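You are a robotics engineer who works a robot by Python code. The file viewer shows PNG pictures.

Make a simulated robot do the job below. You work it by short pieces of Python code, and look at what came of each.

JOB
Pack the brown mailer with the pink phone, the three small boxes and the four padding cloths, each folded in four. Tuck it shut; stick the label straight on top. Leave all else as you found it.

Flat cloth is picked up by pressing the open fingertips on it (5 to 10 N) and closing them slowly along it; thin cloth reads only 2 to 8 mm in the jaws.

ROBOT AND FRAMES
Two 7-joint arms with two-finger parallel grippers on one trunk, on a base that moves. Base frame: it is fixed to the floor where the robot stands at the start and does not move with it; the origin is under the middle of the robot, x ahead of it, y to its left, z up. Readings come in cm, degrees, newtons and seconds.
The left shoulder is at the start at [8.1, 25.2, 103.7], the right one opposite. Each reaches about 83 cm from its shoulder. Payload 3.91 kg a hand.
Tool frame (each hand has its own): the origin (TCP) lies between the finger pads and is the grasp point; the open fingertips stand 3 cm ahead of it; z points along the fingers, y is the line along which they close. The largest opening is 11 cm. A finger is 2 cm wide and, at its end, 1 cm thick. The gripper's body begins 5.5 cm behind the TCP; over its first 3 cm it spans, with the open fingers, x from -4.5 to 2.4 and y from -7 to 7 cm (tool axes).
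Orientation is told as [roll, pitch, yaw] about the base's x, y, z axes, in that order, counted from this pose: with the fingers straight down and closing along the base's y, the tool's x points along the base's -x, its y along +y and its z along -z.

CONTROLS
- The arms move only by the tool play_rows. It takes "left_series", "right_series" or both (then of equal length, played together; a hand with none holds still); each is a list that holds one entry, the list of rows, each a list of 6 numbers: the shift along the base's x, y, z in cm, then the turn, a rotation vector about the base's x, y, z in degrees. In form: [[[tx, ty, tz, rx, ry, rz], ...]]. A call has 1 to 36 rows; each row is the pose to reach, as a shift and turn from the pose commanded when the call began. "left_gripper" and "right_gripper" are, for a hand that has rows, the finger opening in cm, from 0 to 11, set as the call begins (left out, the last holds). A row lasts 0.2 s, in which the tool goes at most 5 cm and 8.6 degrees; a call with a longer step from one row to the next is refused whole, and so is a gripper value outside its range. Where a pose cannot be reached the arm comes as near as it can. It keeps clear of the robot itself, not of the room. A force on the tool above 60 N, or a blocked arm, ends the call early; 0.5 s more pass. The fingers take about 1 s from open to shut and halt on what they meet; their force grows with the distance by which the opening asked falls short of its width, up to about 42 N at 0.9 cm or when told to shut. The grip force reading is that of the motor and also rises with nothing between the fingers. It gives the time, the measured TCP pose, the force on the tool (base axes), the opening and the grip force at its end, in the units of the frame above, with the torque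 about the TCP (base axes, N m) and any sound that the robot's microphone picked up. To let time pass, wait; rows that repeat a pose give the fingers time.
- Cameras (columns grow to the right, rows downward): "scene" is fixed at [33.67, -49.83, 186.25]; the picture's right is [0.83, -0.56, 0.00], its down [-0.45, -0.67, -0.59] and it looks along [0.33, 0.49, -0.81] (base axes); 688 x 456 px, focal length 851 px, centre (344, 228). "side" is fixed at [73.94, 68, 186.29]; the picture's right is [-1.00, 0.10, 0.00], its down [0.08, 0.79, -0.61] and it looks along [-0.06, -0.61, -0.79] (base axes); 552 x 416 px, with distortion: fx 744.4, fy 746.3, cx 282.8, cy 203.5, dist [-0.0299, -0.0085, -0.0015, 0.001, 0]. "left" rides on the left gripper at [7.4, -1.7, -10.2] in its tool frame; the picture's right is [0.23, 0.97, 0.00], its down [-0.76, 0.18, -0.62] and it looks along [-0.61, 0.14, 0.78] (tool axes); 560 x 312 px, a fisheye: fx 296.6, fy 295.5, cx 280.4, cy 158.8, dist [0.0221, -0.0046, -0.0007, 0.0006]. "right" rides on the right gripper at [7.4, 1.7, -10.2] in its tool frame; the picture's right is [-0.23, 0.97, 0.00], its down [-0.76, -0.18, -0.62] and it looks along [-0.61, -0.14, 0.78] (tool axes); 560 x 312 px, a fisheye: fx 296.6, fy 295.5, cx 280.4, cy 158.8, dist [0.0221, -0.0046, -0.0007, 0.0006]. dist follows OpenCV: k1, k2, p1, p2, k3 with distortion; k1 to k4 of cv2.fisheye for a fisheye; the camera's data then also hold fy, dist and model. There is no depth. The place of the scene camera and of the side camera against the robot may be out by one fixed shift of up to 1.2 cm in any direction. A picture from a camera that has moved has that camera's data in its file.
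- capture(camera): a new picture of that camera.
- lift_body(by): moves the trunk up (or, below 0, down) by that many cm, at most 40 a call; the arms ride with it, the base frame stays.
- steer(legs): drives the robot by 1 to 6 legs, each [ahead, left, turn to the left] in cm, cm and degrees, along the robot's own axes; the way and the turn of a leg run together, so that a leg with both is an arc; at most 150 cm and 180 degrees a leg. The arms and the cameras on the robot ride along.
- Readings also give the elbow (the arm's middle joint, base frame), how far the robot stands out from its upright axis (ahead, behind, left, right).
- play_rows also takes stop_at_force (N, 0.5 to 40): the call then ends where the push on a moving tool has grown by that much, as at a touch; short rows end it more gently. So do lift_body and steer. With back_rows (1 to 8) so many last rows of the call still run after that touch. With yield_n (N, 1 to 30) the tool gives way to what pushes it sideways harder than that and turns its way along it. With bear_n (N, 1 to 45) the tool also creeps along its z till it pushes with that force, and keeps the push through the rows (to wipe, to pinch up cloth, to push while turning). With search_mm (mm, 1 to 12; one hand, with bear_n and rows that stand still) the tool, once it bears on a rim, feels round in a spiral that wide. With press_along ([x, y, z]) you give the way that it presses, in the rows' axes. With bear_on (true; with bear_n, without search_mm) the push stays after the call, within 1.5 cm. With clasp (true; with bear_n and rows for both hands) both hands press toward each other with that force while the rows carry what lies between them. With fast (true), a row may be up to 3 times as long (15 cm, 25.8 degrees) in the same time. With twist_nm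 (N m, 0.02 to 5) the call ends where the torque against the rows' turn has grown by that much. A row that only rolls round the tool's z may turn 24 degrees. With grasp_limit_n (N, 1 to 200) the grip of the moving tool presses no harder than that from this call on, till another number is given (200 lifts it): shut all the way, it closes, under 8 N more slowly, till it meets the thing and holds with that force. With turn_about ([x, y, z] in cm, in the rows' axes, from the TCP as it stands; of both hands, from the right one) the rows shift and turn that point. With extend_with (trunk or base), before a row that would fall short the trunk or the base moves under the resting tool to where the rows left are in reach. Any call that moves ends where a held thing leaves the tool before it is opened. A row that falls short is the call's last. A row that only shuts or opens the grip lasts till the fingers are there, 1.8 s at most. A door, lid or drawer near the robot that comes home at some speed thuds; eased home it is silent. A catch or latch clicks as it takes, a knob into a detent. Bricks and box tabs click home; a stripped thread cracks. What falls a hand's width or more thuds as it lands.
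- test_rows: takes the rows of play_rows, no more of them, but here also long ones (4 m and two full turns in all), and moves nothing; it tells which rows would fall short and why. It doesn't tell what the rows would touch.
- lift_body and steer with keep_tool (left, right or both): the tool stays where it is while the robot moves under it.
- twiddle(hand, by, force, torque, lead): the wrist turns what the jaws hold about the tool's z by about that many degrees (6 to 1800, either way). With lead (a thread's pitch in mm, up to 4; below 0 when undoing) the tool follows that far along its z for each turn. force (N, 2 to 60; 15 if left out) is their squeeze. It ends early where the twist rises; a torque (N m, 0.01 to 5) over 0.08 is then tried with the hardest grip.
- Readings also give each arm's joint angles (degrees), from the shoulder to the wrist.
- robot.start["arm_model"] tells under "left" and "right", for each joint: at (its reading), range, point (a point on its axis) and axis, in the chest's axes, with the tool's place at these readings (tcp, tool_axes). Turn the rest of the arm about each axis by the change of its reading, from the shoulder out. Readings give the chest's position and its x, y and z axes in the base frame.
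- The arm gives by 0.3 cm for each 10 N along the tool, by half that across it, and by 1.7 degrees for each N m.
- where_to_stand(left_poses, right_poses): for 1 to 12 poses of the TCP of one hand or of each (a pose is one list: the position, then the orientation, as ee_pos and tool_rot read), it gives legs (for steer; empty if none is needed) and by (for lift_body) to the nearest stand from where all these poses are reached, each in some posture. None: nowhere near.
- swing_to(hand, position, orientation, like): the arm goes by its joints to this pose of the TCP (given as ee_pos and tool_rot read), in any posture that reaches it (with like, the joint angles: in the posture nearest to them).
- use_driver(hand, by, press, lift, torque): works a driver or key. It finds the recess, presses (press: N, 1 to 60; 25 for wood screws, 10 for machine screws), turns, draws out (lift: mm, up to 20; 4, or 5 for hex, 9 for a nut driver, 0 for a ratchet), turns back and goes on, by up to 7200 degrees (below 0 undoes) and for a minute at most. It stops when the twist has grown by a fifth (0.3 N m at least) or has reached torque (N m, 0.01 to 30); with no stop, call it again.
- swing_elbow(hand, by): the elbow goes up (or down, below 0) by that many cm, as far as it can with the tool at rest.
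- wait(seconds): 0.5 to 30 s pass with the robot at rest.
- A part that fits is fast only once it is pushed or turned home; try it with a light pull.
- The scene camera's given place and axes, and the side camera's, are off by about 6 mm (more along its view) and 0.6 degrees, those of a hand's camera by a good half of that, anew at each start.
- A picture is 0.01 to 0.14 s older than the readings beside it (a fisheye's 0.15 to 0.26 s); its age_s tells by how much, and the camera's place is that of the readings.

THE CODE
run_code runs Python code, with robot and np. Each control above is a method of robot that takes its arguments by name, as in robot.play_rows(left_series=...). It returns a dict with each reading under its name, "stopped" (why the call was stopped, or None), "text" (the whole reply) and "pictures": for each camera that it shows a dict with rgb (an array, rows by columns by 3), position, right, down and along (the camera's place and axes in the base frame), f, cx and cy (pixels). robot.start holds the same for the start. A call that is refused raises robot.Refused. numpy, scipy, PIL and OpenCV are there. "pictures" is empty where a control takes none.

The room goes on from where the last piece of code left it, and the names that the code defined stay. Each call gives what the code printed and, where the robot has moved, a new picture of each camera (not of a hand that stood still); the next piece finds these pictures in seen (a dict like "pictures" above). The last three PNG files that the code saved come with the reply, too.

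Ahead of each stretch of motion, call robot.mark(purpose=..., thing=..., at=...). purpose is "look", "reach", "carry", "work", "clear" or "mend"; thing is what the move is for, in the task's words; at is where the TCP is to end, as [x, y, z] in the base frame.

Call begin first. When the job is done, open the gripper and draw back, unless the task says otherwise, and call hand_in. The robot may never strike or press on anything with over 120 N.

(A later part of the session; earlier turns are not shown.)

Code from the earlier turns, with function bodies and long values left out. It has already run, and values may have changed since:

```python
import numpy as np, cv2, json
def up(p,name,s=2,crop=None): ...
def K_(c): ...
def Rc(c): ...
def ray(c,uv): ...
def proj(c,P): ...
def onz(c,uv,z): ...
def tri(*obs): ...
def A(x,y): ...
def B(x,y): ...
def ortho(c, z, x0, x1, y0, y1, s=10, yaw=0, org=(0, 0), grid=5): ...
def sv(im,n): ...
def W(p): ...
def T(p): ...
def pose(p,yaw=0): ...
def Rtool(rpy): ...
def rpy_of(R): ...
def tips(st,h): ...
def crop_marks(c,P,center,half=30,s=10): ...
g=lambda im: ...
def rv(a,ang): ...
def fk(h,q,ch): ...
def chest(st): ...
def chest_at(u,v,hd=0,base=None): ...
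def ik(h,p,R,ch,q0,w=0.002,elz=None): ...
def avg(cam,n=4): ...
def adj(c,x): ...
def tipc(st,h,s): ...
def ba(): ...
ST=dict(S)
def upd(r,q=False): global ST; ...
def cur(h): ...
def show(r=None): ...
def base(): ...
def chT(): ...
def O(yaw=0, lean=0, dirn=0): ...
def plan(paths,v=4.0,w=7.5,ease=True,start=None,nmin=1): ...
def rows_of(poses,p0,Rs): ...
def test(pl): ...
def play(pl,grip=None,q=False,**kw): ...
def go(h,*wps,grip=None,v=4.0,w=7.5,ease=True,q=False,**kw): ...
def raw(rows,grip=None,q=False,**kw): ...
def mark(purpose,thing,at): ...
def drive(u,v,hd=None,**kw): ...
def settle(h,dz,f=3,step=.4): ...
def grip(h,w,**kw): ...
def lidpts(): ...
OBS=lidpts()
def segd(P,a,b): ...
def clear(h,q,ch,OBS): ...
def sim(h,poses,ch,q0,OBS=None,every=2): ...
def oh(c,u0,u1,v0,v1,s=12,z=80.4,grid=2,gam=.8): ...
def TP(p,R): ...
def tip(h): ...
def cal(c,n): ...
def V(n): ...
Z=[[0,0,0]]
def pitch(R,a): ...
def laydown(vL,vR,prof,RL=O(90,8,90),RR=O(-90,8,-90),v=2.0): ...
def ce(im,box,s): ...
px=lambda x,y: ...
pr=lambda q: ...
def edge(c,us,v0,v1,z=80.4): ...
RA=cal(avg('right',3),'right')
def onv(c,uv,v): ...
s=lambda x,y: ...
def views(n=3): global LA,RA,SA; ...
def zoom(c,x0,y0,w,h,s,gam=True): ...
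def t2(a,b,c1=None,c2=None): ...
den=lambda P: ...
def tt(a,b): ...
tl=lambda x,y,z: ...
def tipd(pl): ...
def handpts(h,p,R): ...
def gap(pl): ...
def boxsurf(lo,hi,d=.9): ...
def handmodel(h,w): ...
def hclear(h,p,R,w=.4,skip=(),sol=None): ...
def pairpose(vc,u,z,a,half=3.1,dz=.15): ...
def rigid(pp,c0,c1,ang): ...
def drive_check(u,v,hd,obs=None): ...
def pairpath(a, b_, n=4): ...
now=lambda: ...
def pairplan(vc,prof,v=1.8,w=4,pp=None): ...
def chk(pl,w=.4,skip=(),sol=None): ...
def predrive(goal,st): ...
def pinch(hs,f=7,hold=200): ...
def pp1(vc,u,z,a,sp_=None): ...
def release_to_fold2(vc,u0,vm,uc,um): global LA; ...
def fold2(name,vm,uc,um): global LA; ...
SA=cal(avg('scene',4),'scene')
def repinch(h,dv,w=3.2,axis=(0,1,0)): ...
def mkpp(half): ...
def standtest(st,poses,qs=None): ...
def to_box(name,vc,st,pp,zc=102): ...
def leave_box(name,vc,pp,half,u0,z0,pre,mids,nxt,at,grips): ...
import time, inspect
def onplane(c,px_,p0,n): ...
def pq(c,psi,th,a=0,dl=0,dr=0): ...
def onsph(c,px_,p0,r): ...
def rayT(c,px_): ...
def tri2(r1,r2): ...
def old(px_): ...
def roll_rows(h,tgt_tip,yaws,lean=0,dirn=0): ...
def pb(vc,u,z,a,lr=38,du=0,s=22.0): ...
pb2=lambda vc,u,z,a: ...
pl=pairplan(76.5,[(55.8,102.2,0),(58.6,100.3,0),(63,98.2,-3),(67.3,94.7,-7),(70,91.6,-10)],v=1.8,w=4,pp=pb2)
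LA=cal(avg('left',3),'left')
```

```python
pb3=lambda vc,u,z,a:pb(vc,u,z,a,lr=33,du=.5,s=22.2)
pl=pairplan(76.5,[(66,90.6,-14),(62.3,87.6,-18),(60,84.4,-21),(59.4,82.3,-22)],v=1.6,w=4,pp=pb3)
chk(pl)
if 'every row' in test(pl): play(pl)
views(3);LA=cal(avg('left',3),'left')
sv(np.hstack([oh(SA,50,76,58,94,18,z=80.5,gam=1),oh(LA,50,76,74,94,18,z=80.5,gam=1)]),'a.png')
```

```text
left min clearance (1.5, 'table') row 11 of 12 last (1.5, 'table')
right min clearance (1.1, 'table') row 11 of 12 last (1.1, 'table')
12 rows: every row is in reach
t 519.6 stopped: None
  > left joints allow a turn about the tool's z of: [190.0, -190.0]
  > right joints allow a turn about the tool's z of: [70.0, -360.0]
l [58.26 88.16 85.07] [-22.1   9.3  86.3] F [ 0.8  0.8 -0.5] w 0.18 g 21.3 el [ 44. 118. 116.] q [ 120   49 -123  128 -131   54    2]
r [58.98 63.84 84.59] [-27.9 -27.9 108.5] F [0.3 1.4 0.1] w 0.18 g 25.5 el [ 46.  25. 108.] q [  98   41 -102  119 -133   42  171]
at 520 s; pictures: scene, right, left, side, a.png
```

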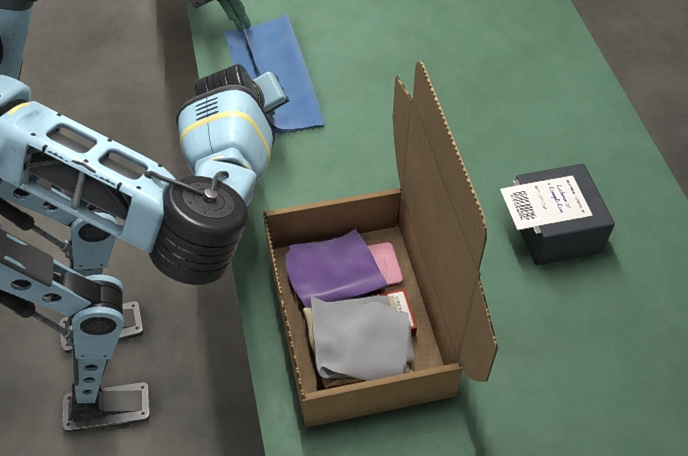

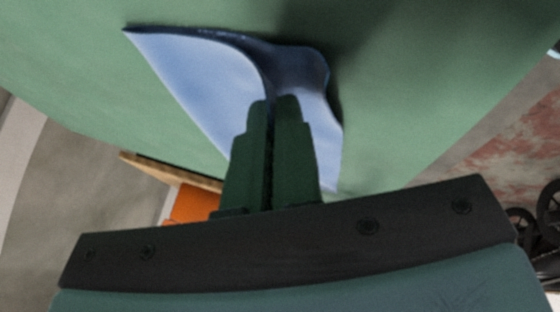

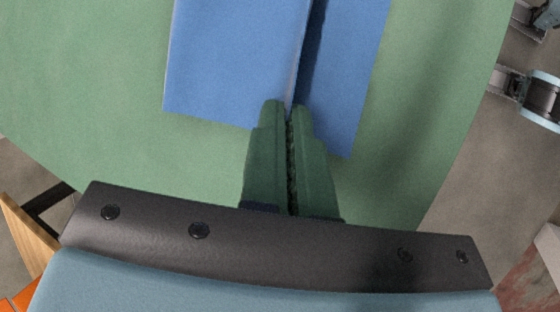

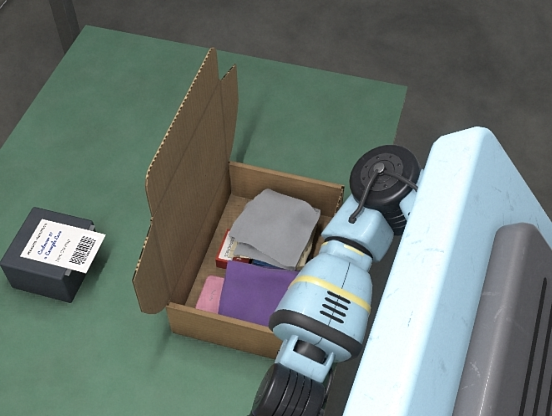

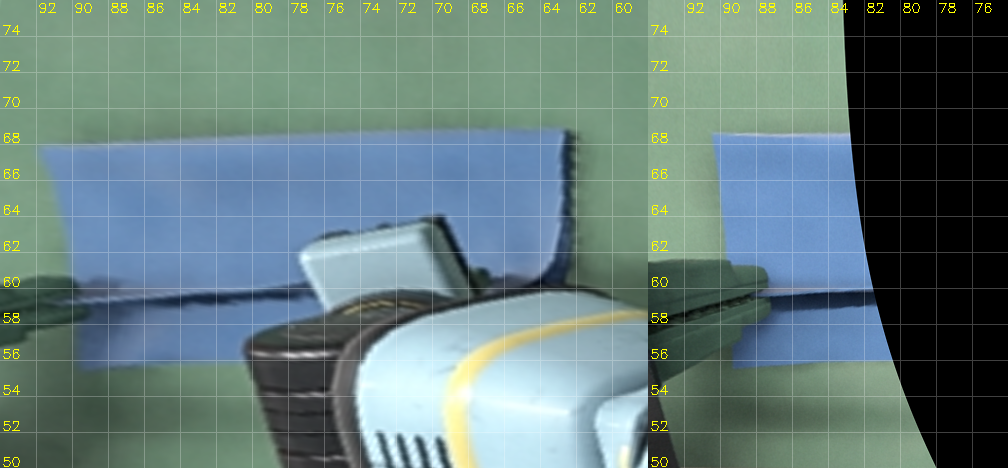

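```python
RC2=O(180,35,180);RM2=O(180,16,0)
pl=pairplan(76.5,[(57.3,82.5,-19),(55,83.6,-14),(54,87,-8)],v=1.3,w=4,pp=pb3)
st_={h:pl[h][-1] for h in pl}
pl2=plan({'left':[TP([60,87,91],O(115,10,70)),TP([66.5,81,90],O(155,13,20)),TP([65.8,75.5,84.5],RM2)],
          'right':[TP([54,66,90],O(120,30,-120)),TP([56,71,88.5],O(160,33,-165)),TP([58.8,75.5,84.7],RC2)]},v=3,start=st_)
full={h:pl[h]+pl2[h] for h in pl}
print(min(gap(full)));chk(pl,2.4);chk(pl2,5.5)
if 'every row' in test(full) and min(gap(full))>1.5:
    mark('clear','blue cloth',pl['right'][-1][0])
    raw({'left':Z,'right':Z},grip={'left':1.8,'right':1.8},q=True)
    play(pl,q=True)
    mark('reach','blue cloth',TP([58.8,75.5,81.4],RC2)[0])
    play(pl2,{'left':5.5,'right':5.5})
views(3);LA=cal(avg('left',3),'left')
sv(np.hstack([oh(SA,52,72,59,93,22,z=80.6,gam=1),oh(LA,52,72,59,93,22,z=80.6,gam=1)]),'a.png');sv(oh(RA,52,72,59,93,22,z=80.6,gam=1),'b.png')
```

```text
5.0
left min clearance (1.1, 'table') row 0 of 8 last (6.3, 'table')
right min clearance (0.7, 'table') row 0 of 8 last (5.9, 'table')
left min clearance (4.0, 'table') row 15 of 16 last (4.0, 'table')
right min clearance (3.9, 'table') row 15 of 16 last (3.9, 'table')
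24 rows: every row is in reach
t 526.2 stopped: None
  > left joints allow a turn about the tool's z of: [230.0, -130.0]
  > right joints allow a turn about the tool's z of: [90.0, -90.0]
l [66.62 75.48 87.32] [   0.1  -16.  -179.8] F [-0.1  1.  -0.4] w 5.49 g 0.1 el [ 54.  97. 118.] q [ 122    9 -121   71  -58   74   51]
r [57.09 75.48 87.17] [   0.3   35.2 -180. ] F [0.5 0.9 0.5] w 5.49 g 0.0 el [ 54.  48. 114.] q [ 115   -2 -113  108 -130   84  119]
at 526 s; pictures: scene, right, left, side, a.png, b.png
```

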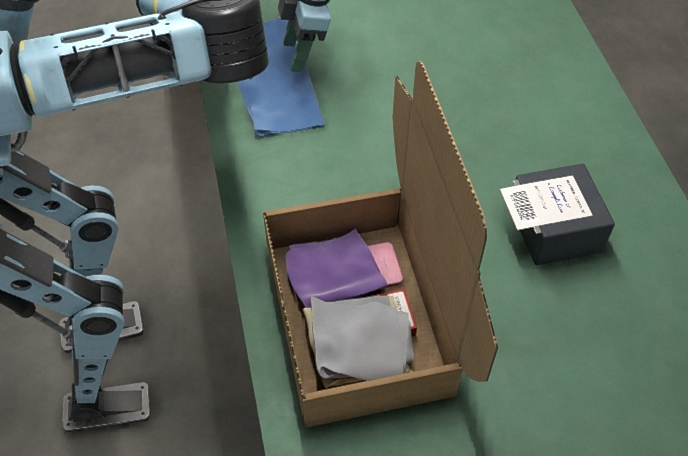

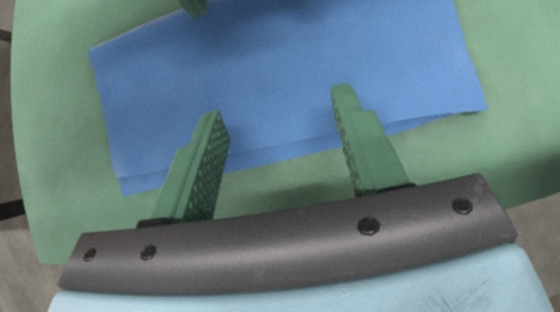

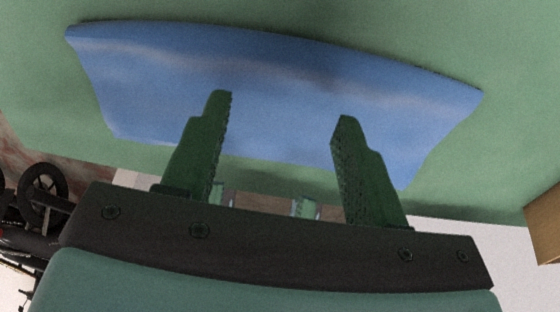

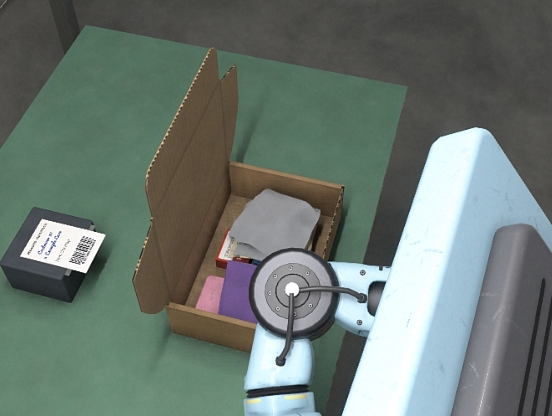

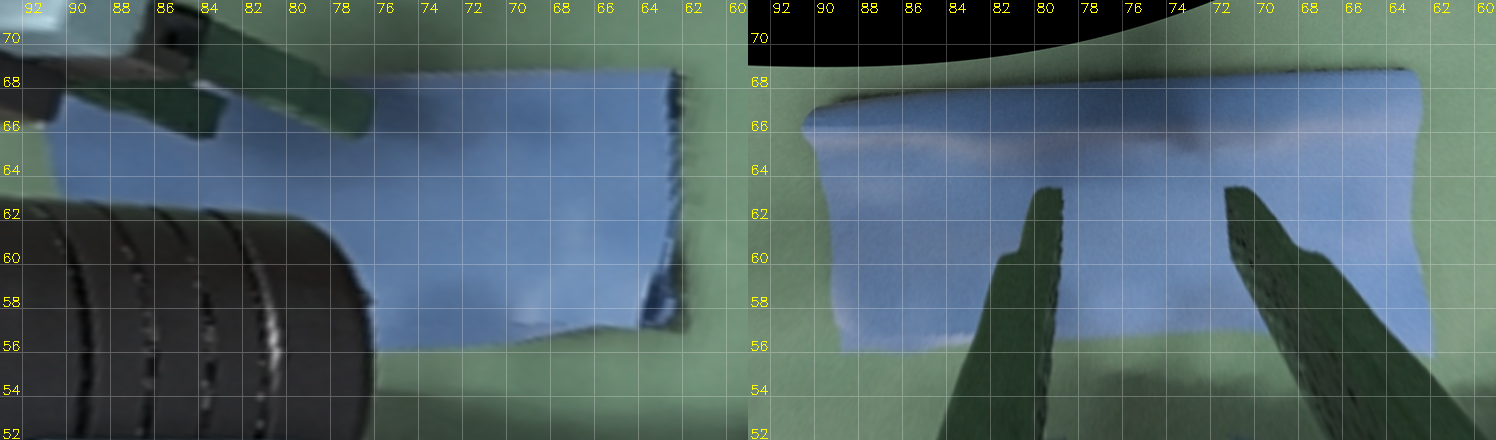

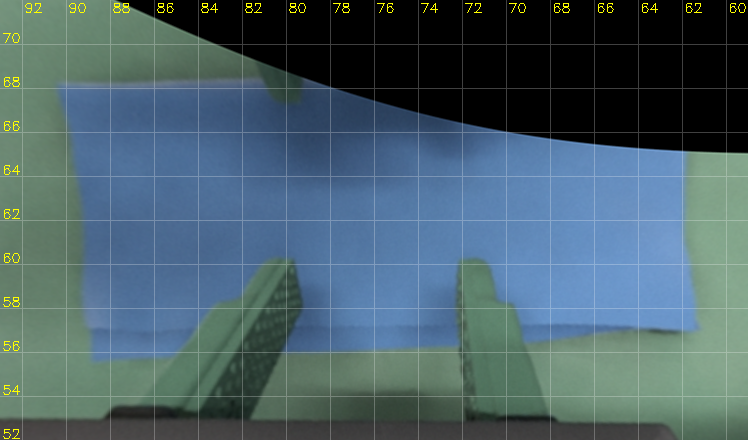

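```python
vm=75.4;uc=59.3;um=66.0
pl=plan({'left':[TP([um,vm,81.2],RM2)],'right':[TP([uc,vm,81.4],RC2)]},v=1.5);print(min(gap(pl)))
if 'every row' in test(pl) and min(gap(pl))>1.5:
    play(pl,q=True)
    mark('work','blue cloth',[uc-1.7,vm,96])
    pinch(['left','right'],7,25)
views(3);LA=cal(avg('left',3),'left')
sv(np.hstack([zoom(LA,180,20,200,170,4),zoom(RA,170,20,200,170,4)]),'a.png');sv(oh(RA,52,72,59,93,26,z=80.6,gam=1),'b.png')
```

```text
4.7
4 rows: every row is in reach
pressed [array([66.02, 75.35, 80.7 ]), array([59.2 , 75.43, 81.04])] [np.float64(6.6), np.float64(8.4)]
pinched [(0.39, 10.7), (0.7, 5.5)] None 532.2
held [(0.31, 26.1), (0.36, 25.7)]
at 533 s; pictures: scene, right, left, side, a.png, b.png
```

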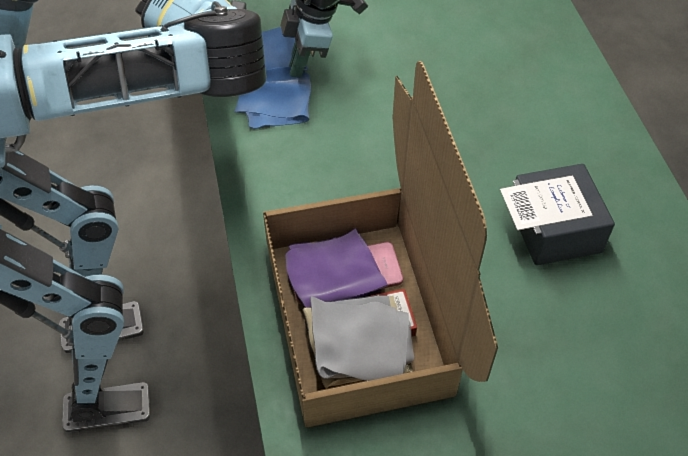

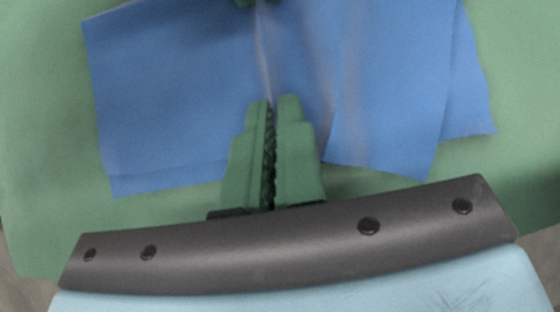

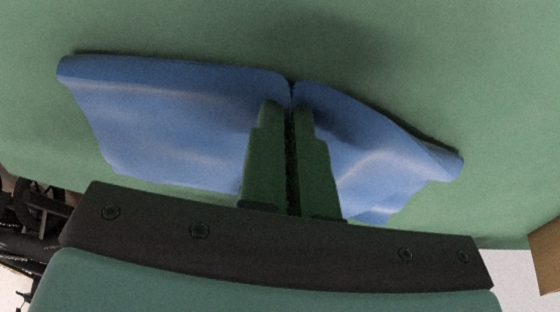

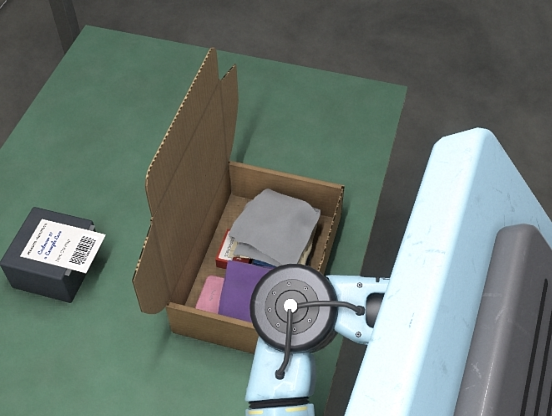

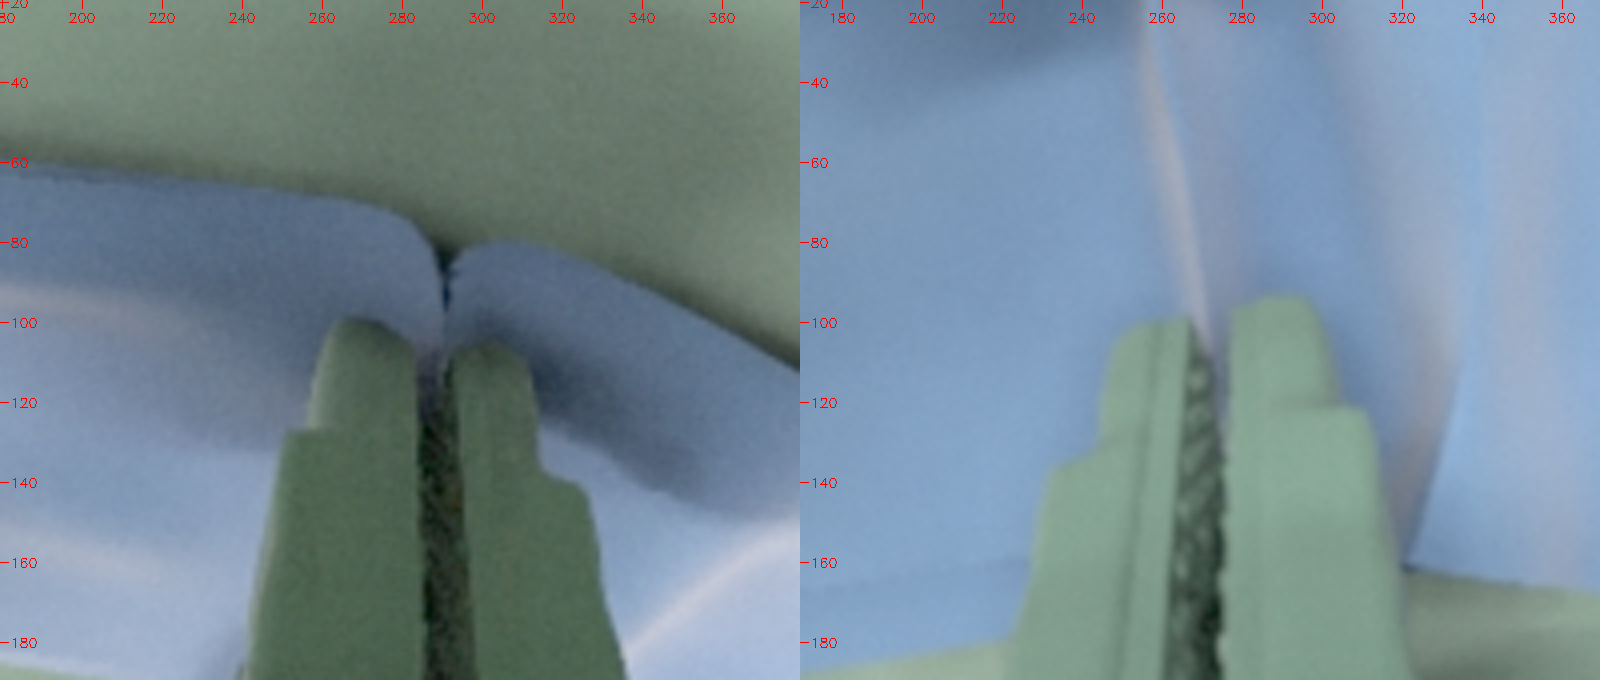

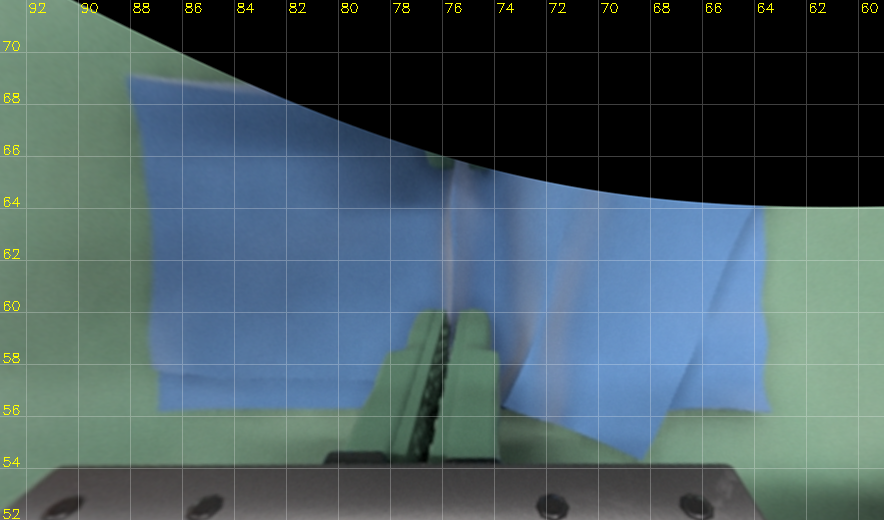

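```python
pl=plan({'left':[TP([um,vm-.5,88],RM2),TP([um+.5,vm-3,95],RM2),TP([um+1.5,vm-7,99],RM2)],'right':[TP([uc,vm-.5,88.3],RC2),TP([uc+.5,vm-3,95.3],RC2),TP([uc+1.5,vm-7,99.3],RC2)]},v=1.6)
if 'every row' in test(pl): play(pl)
views(5);LA=cal(avg('left',4),'left')
sv(zoom(SA,220,0,130,125,8),'a.png');sv(np.hstack([zoom(LA,200,0,200,140,4),zoom(RA,170,0,200,140,4)]),'b.png')
```

```text
15 rows: every row is in reach
t 536.5 stopped: None
  > left joints allow a turn about the tool's z of: [230.0, -130.0]
  > right joints allow a turn about the tool's z of: [80.0, -290.0]
l [ 68.24  68.44 101.58] [  0.  -16.  179.6] F [ 0.3  1.  -0.7] w 0.31 g 25.8 el [ 53.  91. 123.] q [ 131   -2 -112   56  -52   91   51]
r [ 59.11  68.34 101.46] [  0.   34.3 179.9] F [0.3 1.3 0.3] w 0.36 g 24.9 el [ 53.  38. 123.] q [ 128   16  -99  121 -115   88  108]
at 537 s; pictures: scene, right, left, side, a.png, b.png
```

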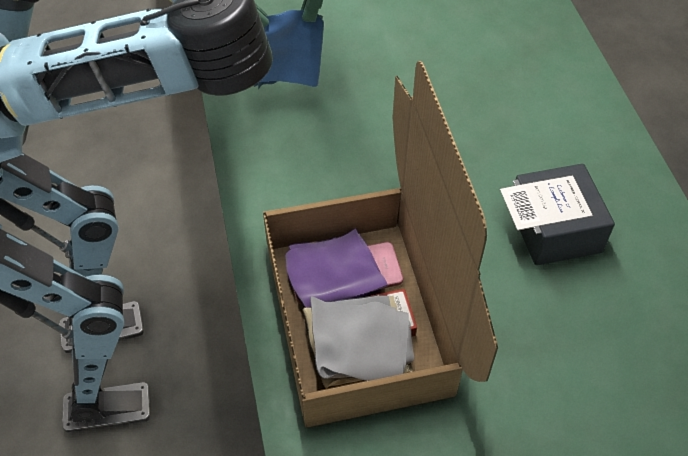

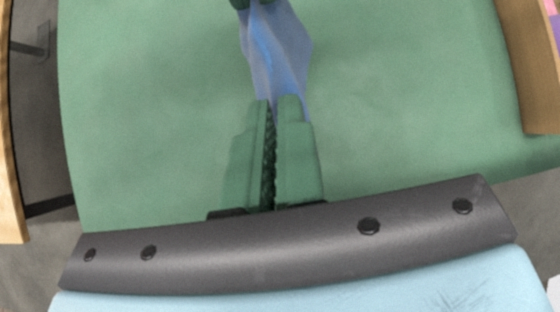

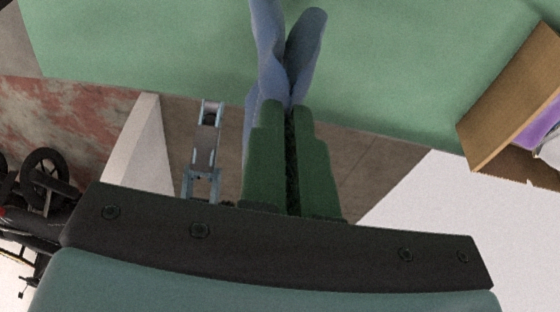

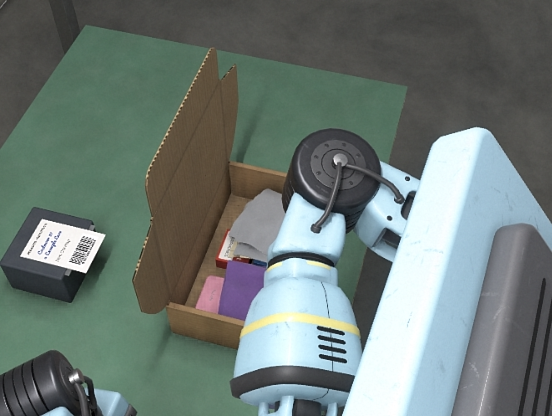

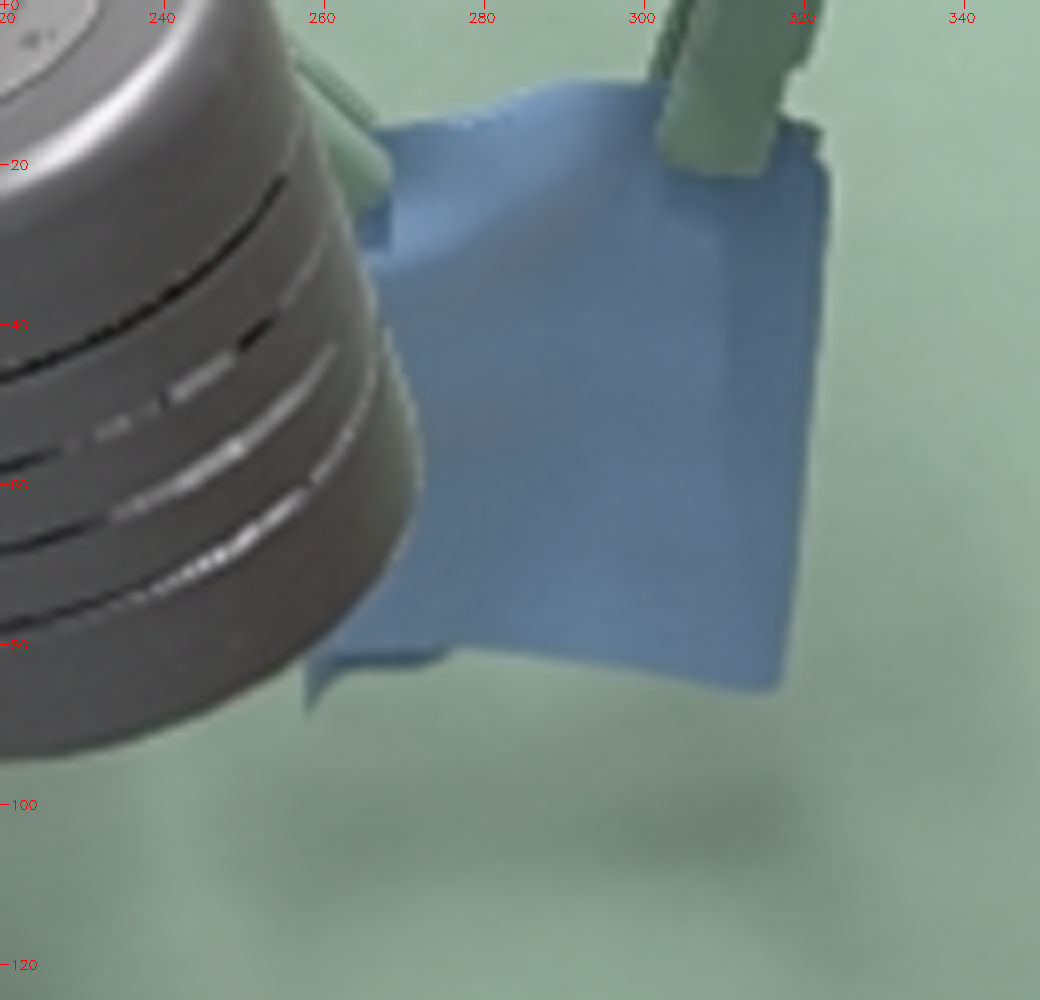

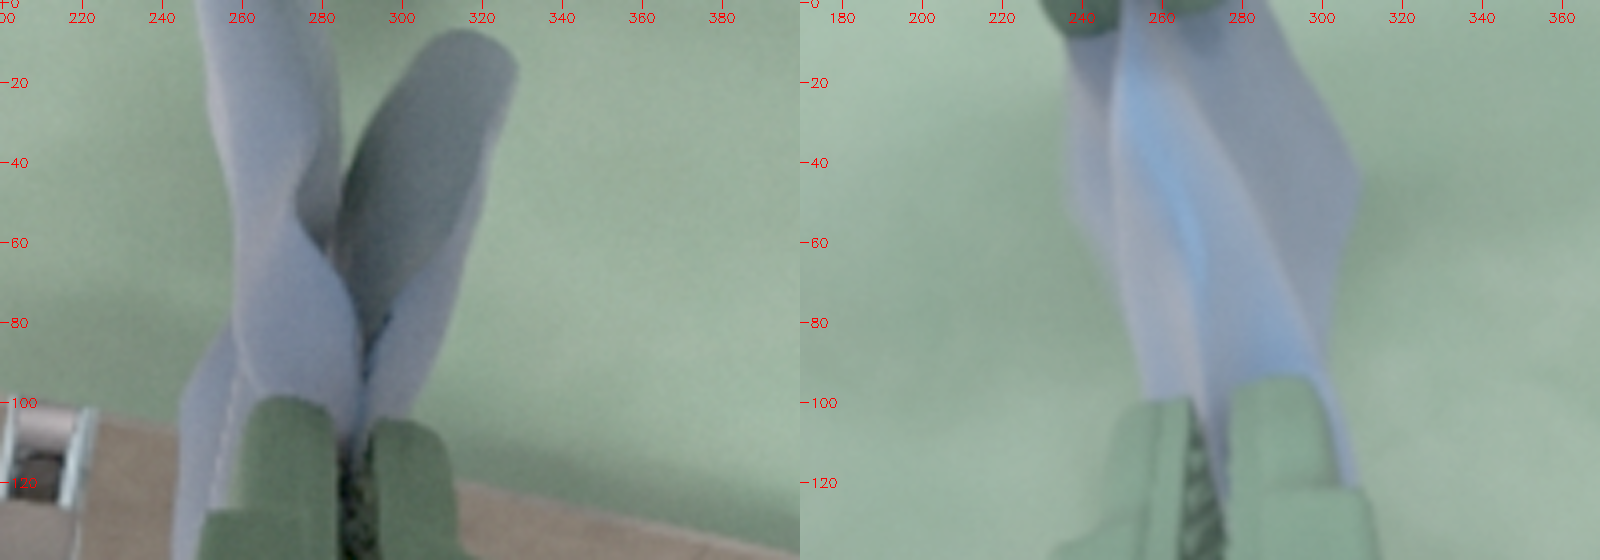

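```python
half=np.linalg.norm(tip('left')-tip('right'))/2;print(half,tip('left'),tip('right'))
def pp3(vc,u,z,a,half=half,dz=.25):
    return {'left':TP([u,vc+half,z-dz],pitch(O(270,16,90),a)),'right':TP([u,vc-half,z],pitch(O(270,35,-90),a))}
PROF=[(66,103,-15),(69.3,100,-28),(71.4,96,-36),(71.3,94.5,-36),(68,93,-33),(64,89.9,-26),(60.3,86.3,-16)]
PS=[pp3(31.9,*x) for x in PROF]
for p in PS: print([hclear(h,*p[h]) for h in p],gap({h:[p[h]] for h in p}))
qs={'left':[129,10,-97,84,-72,67,131],'right':[140,50,-120,130,-110,45,25]}
for st in [(15,32,0),(15,26,0),(12,26,0),(16,22,10),(18,16,30),(14,20,15),(10,30,0)]: standtest(st,PS,qs)
```

```text
3.310876144719776 [67.41 68.44 98.7 ] [60.8  68.34 98.98]
[(5.2, 'lid'), (4.6, 'lid')] [4.7]
[(4.1, 'lid'), (3.0, 'lid')] [4.7]
[(2.8, 'wings'), (2.1, 'wings')] [4.7]
[(2.9, 'wings'), (2.2, 'wings')] [4.7]
[(4.2, 'leftw'), (5.0, 'lid')] [4.7]
[(2.5, 'leftw'), (3.2, 'front')] [4.7]
[(1.5, 'leftw'), (1.5, 'front')] [4.7]
(15, 32, 0) {'left': (np.float64(0.0), 'j7', 0, 3.0), 'right': (np.float64(0.0), 'j4', 24, 1.2)}
(15, 26, 0) {'left': (np.float64(0.0), 'j7', 0, 3.0), 'right': (np.float64(0.0), 'j4', 28, 1.2)}
(12, 26, 0) {'left': (np.float64(0.0), 'j7', 0, 3.0), 'right': (np.float64(0.0), 'j4', 35, 1.2)}
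(16, 22, 10) {'left': (np.float64(0.0), 'j7', 0, 3.0), 'right': (np.float64(0.0), 'j4', 21, 1.2)}
(18, 16, 30) {'left': (np.float64(0.0), 'j7', 23, 3.0), 'right': (np.float64(0.0), 'j4', 7, 1.2)}
(14, 20, 15) {'left': (np.float64(0.0), 'j7', 10, 3.0), 'right': (np.float64(0.0), 'j4', 22, 1.2)}
(10, 30, 0) {'left': (np.float64(0.0), 'j7', 0, 3.0), 'right': (np.float64(0.0), 'j4', 36, 1.2)}
at 537 s; pictures: none, as the robot has not moved
```

```python
st=(14,20,18)
standtest(st,PS,qs)
ok=to_box('blue cloth',31.9,st,pp3,zc=103)
views(3);LA=cal(avg('left',3),'left');DA=cal(avg('side',4),'side')
sv(np.hstack([zoom(SA,270,170,170,200,4),zoom(DA,180,160,170,200,4)]),'a.png');print(tip('left'),tip('right'))
```

```text
(14, 20, 18) {'left': (np.float64(0.0), 'j7', 13, 3.0), 'right': (np.float64(0.0), 'j4', 19, 1.2)}
6.6 6.6 4.5
left min clearance (16.2, 'wings') row 0 of 14 last (21.4, 'wings')
right min clearance (10.0, 'wings') row 13 of 14 last (10.0, 'wings')
14 rows: every row is in reach
drive clearance [7.1 6.4 6.1 5.2 4. ]
t 545.5 stopped: None
l [ 65.24  35.89 105.5 ] [ 15.6 -15.6 -94.3] F [ 0.3  1.3 -0.5] w 0.31 g 25.8 el [ 37.  59. 133.] q [ 149   13 -124   90  -51   47  128]
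r [ 65.32  26.68 105.44] [ 18.3  33.8 -79.9] F [ 0.1  1.4 -0.3] w 0.34 g 24.8 el [ 58. -15. 123.] q [ 134   44 -104  116  -94   48    1]
base (array([14.1 , 19.75]), 18.0) [59.0, 28.0, 38.0, 53.0]
[ 65.98  35.05 102.72] [ 65.97  28.4  103.07]
at 546 s; pictures: scene, right, left, side, a.png
```

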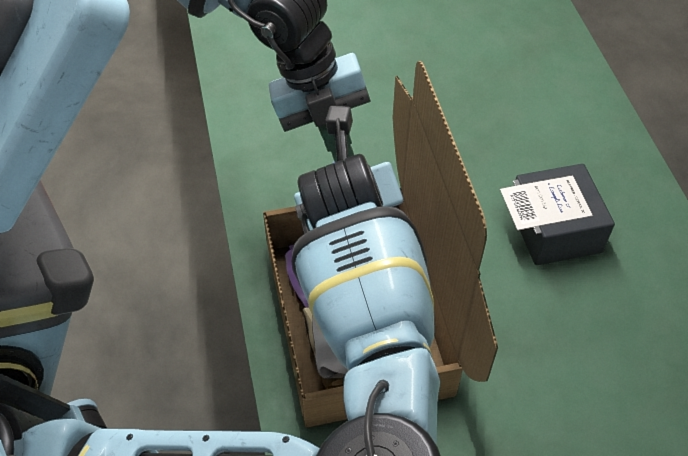

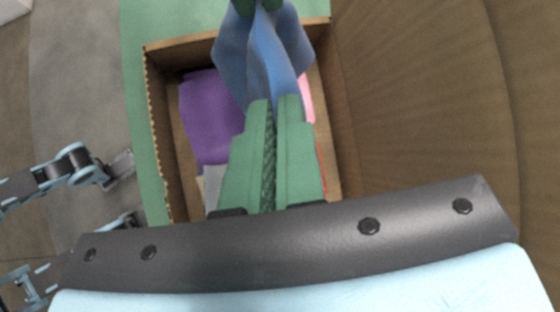

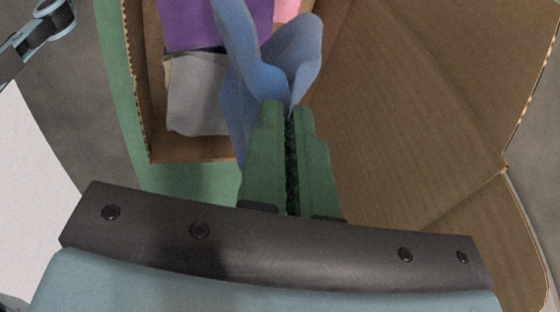

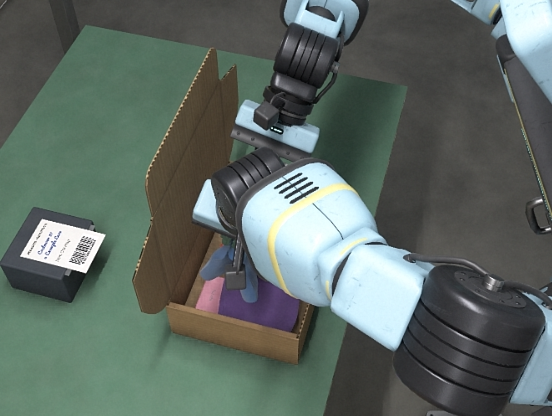

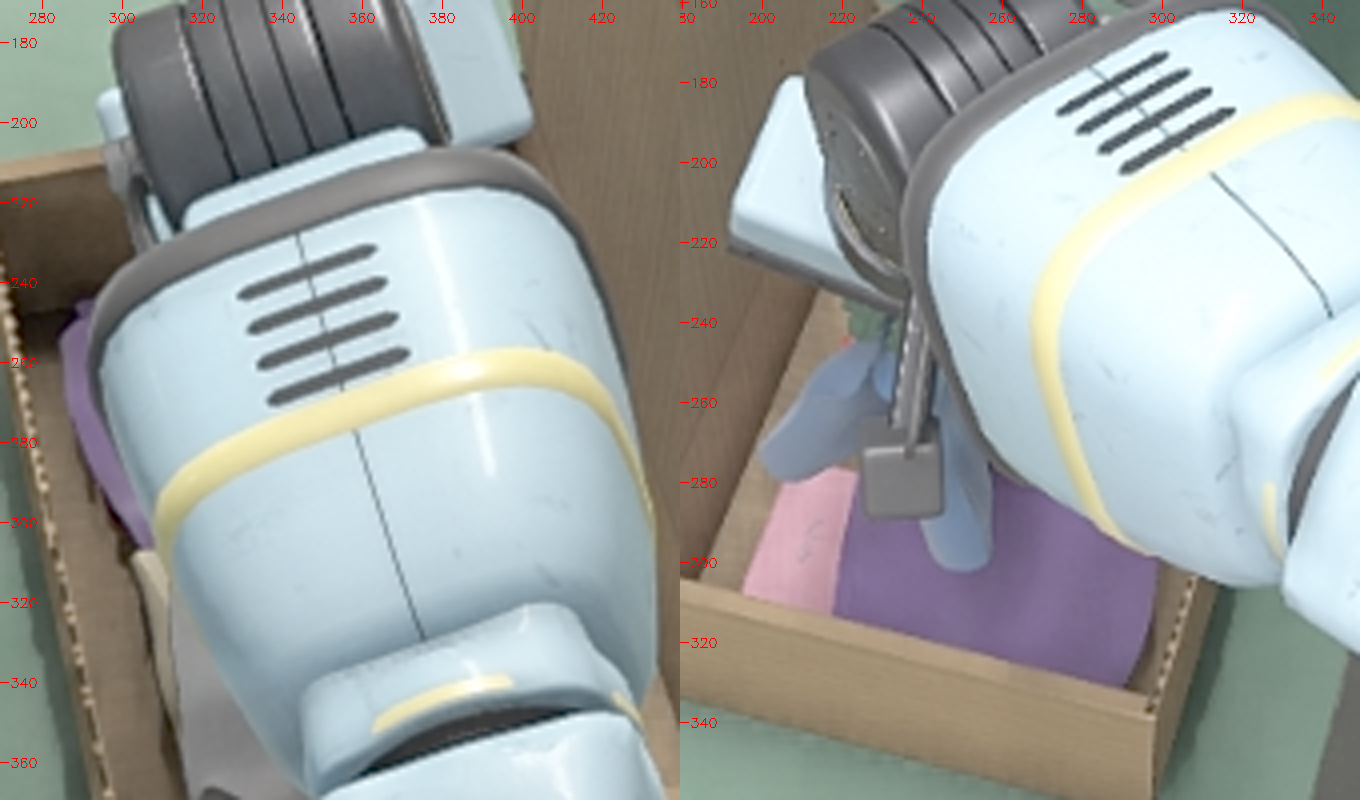

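```python
pl=pairplan(31.6,[(69.3,100,-28),(70.8,96,-37),(70.8,93.7,-37),(67.5,93,-34),(64,90.6,-27),(61.7,88,-20),(60.5,86.2,-16)],v=1.6,w=4,pp=pp3)
chk(pl)
if 'every row' in test(pl) and min(hclear(h,p,R)[0] for h in pl for p,R in pl[h])>1.2: play(pl)
views(3);LA=cal(avg('left',3),'left');DA=cal(avg('side',4),'side')
sv(zoom(DA,160,170,170,200,5),'a.png')
```

```text
left min clearance (1.7, 'leftw') row 16 of 17 last (1.7, 'leftw')
right min clearance (1.5, 'front') row 16 of 17 last (1.5, 'front')
17 rows: every row is in reach
t 549.7 stopped: None
  > left joints allow a turn about the tool's z of: [320.0, -20.0]
  > right joints allow a turn about the tool's z of: [230.0, -250.0]
l [59.67 35.69 88.71] [ 16.5 -15.4 -94.4] F [ 0.3  1.2 -0.6] w 0.31 g 25.4 el [ 39.  64. 119.] q [ 124   21 -117  104  -96   43  155]
r [59.78 26.6  88.53] [ 19.3  33.4 -79. ] F [ 0.1  1.4 -0.4] w 0.34 g 23.6 el [ 59. -13. 113.] q [ 112   42 -110  123 -134   44   24]
at 550 s; pictures: scene, right, left, side, a.png
```

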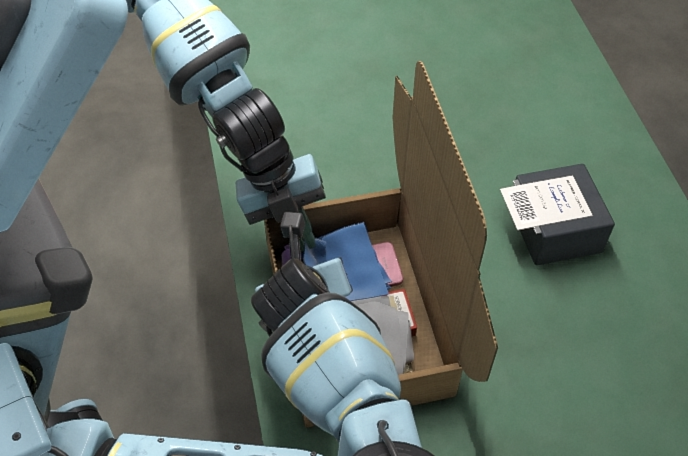

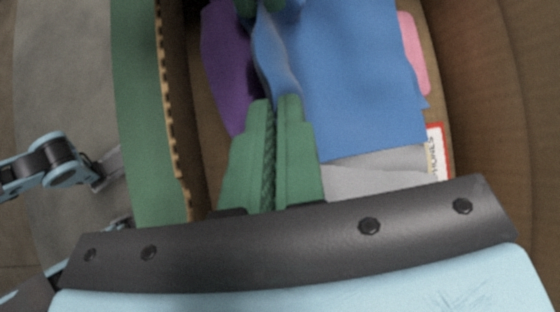

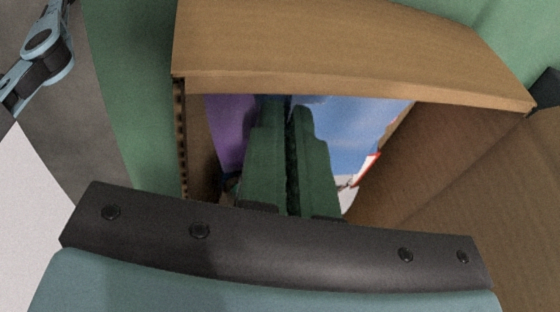

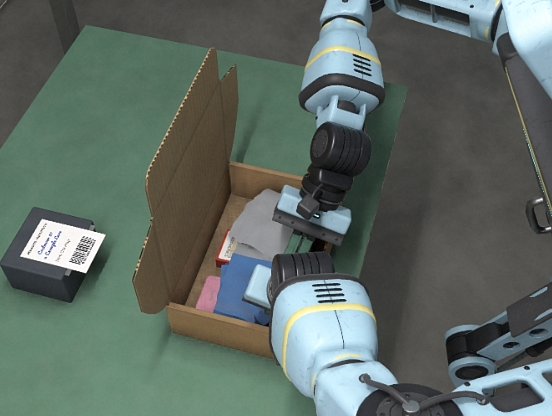

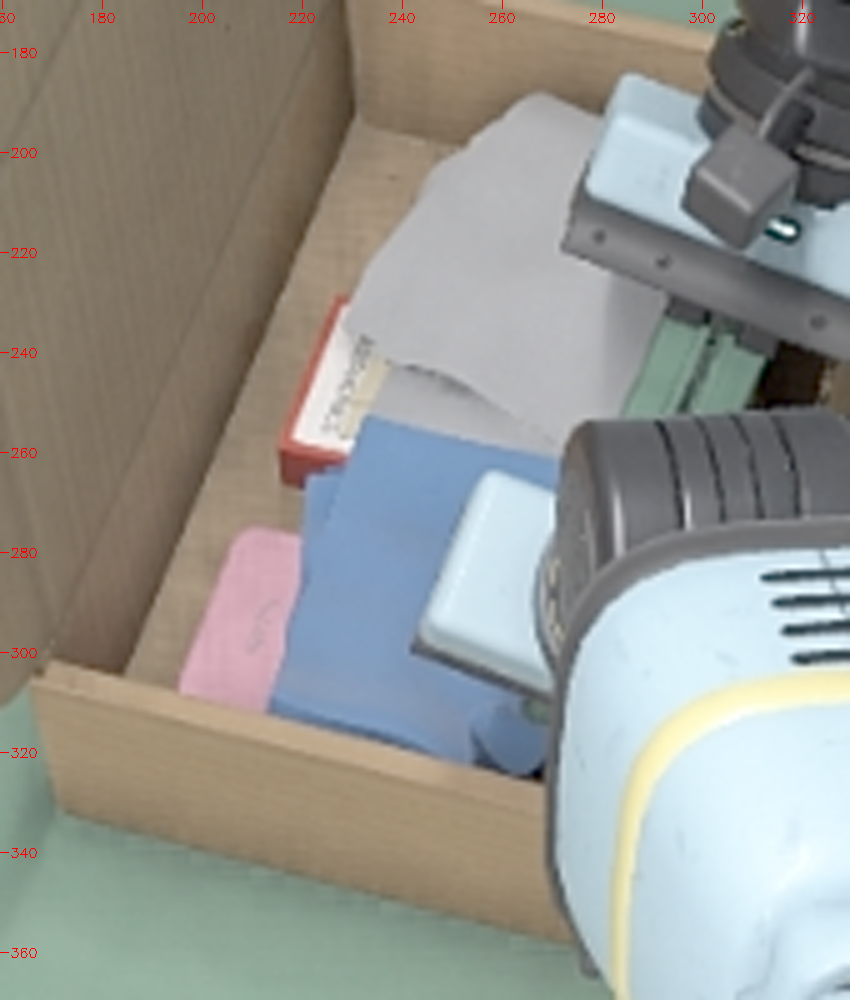

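```python
S3=(13,25.2,0)
RF=O(-90,50,-90);LW=O(90,60,90)
goal={'left':TP([64,50,103],O(110,45,110)),'right':TP([66,1,112],O(-90,48,-100))}
pre=predrive(goal,S3);print({h:pre[h][0] for h in pre})
mark('clear','blue cloth',[59,27,98])
a=pp3(31.6,59.7,87.9,-14,half=half+.1);b_=pp3(31.6,59.7,92.5,-8,half=half+.9)
pl1=plan({'left':[a['left'],b_['left'],TP([58,42,99],O(235,22,100))],'right':[a['right'],b_['right'],TP([63,25,99],O(-88,38,-88))]},v=2.8)
pl2=plan({'left':[pre['left']],'right':[pre['right']]},v=3,w=8,start={h:pl1[h][-1] for h in pl1})
chk(pl1,2.2);chk(pl2,3.5);print(min(gap(pl1)),min(gap(pl2)),len(pl1['left']),len(pl2['left']))
q1={h:sim(h,pl1[h]+pl2[h],chT(),ST[h+'_joint angles'],OBS,every=8) for h in pl1}
print(test(pl1))
```

```text
{'left': array([ 53.63,  60.75, 105.12]), 'right': array([ 72.29,  10.89, 114.01])}
left min clearance (1.0, 'front') row 0 of 9 last (10.0, 'front')
right min clearance (1.1, 'front') row 0 of 9 last (5.6, 'lid')
left min clearance (10.2, 'leftw') row 0 of 16 last (22.1, 'table')
right min clearance (-0.2, 'lid') row 9 of 16 last (-0.2, 'lid')
4.7 16.6 9 16
0 [59.1 35.8 89.8] err 0.0 [ 125   22 -117  105  -94   45  154] ('hand', np.float64(10.9), array([ 38.76,  64.46, 119.99]))
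8 [ 57.8  43.1 101.8] err 0.0 [ 128   36 -101  101  -67   67   98] ('hand', np.float64(11.2), array([ 33.22,  70.19, 121.65]))
16 [ 55.7  51.9 103.5] err 0.0 [126  55 -96 113 -78  61  41] ('cam', np.float64(19.6), array([ 23.88,  76.2 , 119.5 ]))
24 [ 53.6  60.8 105.1] err 0.0 [116  71 -87 108 -61  57 -40] ('hand', np.float64(27.8), array([ 15.43,  78.52, 116.21]))
0 [59.2 26.5 89.7] err 0.0 [ 113   42 -110  125 -131   44   23] ('hand', np.float64(10.1), array([ 58.84, -13.55, 114.11]))
8 [ 63.1  23.2 101.4] err 0.0 [ 124   51 -100  117  -78   48  -13] ('hand', np.float64(5.2), array([ 56.54, -18.51, 118.82]))
16 [ 67.7  17.  107.7] err 0.0 [124  60 -91 108 -61  57 -39] ('hand', np.float64(0.2), array([ 53.8 , -22.76, 118.71]))
24 [ 72.3  10.9 114. ] err 0.0 [125  63 -85  94 -49  71 -60] ('hand', np.float64(4.7), array([ 52.8 , -23.95, 119.14]))
9 rows: every row is in reach
every row is in reach
at 550 s; pictures: scene, side
```

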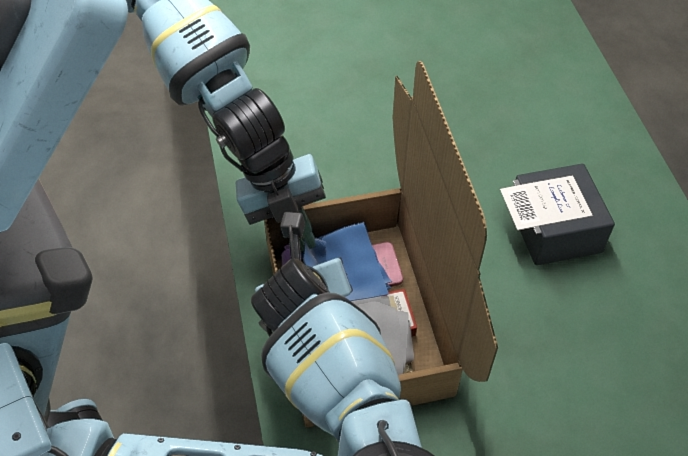

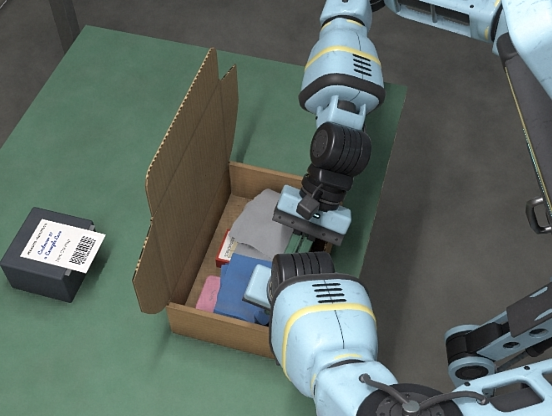

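```python
goal={'left':TP([64,50,103],O(110,45,110)),'right':TP([57,2,108],O(-90,48,-105))}
pre=predrive(goal,S3);print({h:pre[h][0] for h in pre})
pl1=plan({'left':[a['left'],b_['left'],TP([58,42,99],O(235,22,100))],'right':[a['right'],b_['right'],TP([61,24,99],O(-88,38,-90))]},v=2.8)
pl2=plan({'left':[pre['left']],'right':[pre['right']]},v=3,w=8,start={h:pl1[h][-1] for h in pl1})
chk(pl1,2.2);chk(pl2,3.5);print(min(gap(pl1)),min(gap(pl2)))
if 'every row' in test(pl1) and min(hclear('right',p,R,3.5)[0] for p,R in pl2['right'])>2:
    raw({'left':Z,'right':Z},grip={'left':2.2,'right':2.2},q=True)
    play(pl1,q=True)
    mark('reach','mailer tuck flap',TP([75.5,16,111.7],RF)[0])
    if 'every row' in test(pl2):
        play(pl2,{'left':3.5,'right':3.5},q=True)
        if drive_check(*S3)>1.5: drive(*S3)
views(5);LA=cal(avg('left',3),'left');DA=cal(avg('side',6),'side')
sv(np.hstack([oh(SA,53,78,8,42,22,z=85,gam=1),oh(DA,53,78,8,42,22,z=85,gam=1)]),'b.png')
sv(np.hstack([zoom(SA,370,40,140,350,3)[:1050],zoom(DA,120,30,140,350,3)[:1050]]),'a.png')
```

```text
{'left': array([ 53.63,  60.75, 105.12]), 'right': array([ 63.23,   9.04, 110.01])}
left min clearance (1.0, 'front') row 0 of 9 last (10.0, 'front')
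right min clearance (1.1, 'front') row 0 of 9 last (7.9, 'lid')
left min clearance (10.2, 'leftw') row 0 of 16 last (22.1, 'table')
right min clearance (6.4, 'lid') row 8 of 16 last (7.5, 'lid')
4.7 17.1
9 rows: every row is in reach
16 rows: every row is in reach
drive clearance [ 8.7 10.6 12.4 11.8  9.3]
t 557.7 stopped: None
l [ 63.28  51.94 105.17] [ -0.2  45.1 110.1] F [ 1.2  1.  -0.5] w 3.51 g 0.1 el [ 32.  81. 116.] q [114  71 -86 108 -62  57 -40]
r [ 56.46  -0.24 109.98] [ 16.1  45.8 -82.7] F [ 0.1  1.3 -0.7] w 3.54 g 0.0 el [ 28. -32. 118.] q [128  78 -93 120 -54  58 -55]
base (array([12.59, 24.57]), 0.0) [55.0, 28.0, 62.0, 64.0]
at 558 s; pictures: scene, right, left, side, b.png, a.png
```

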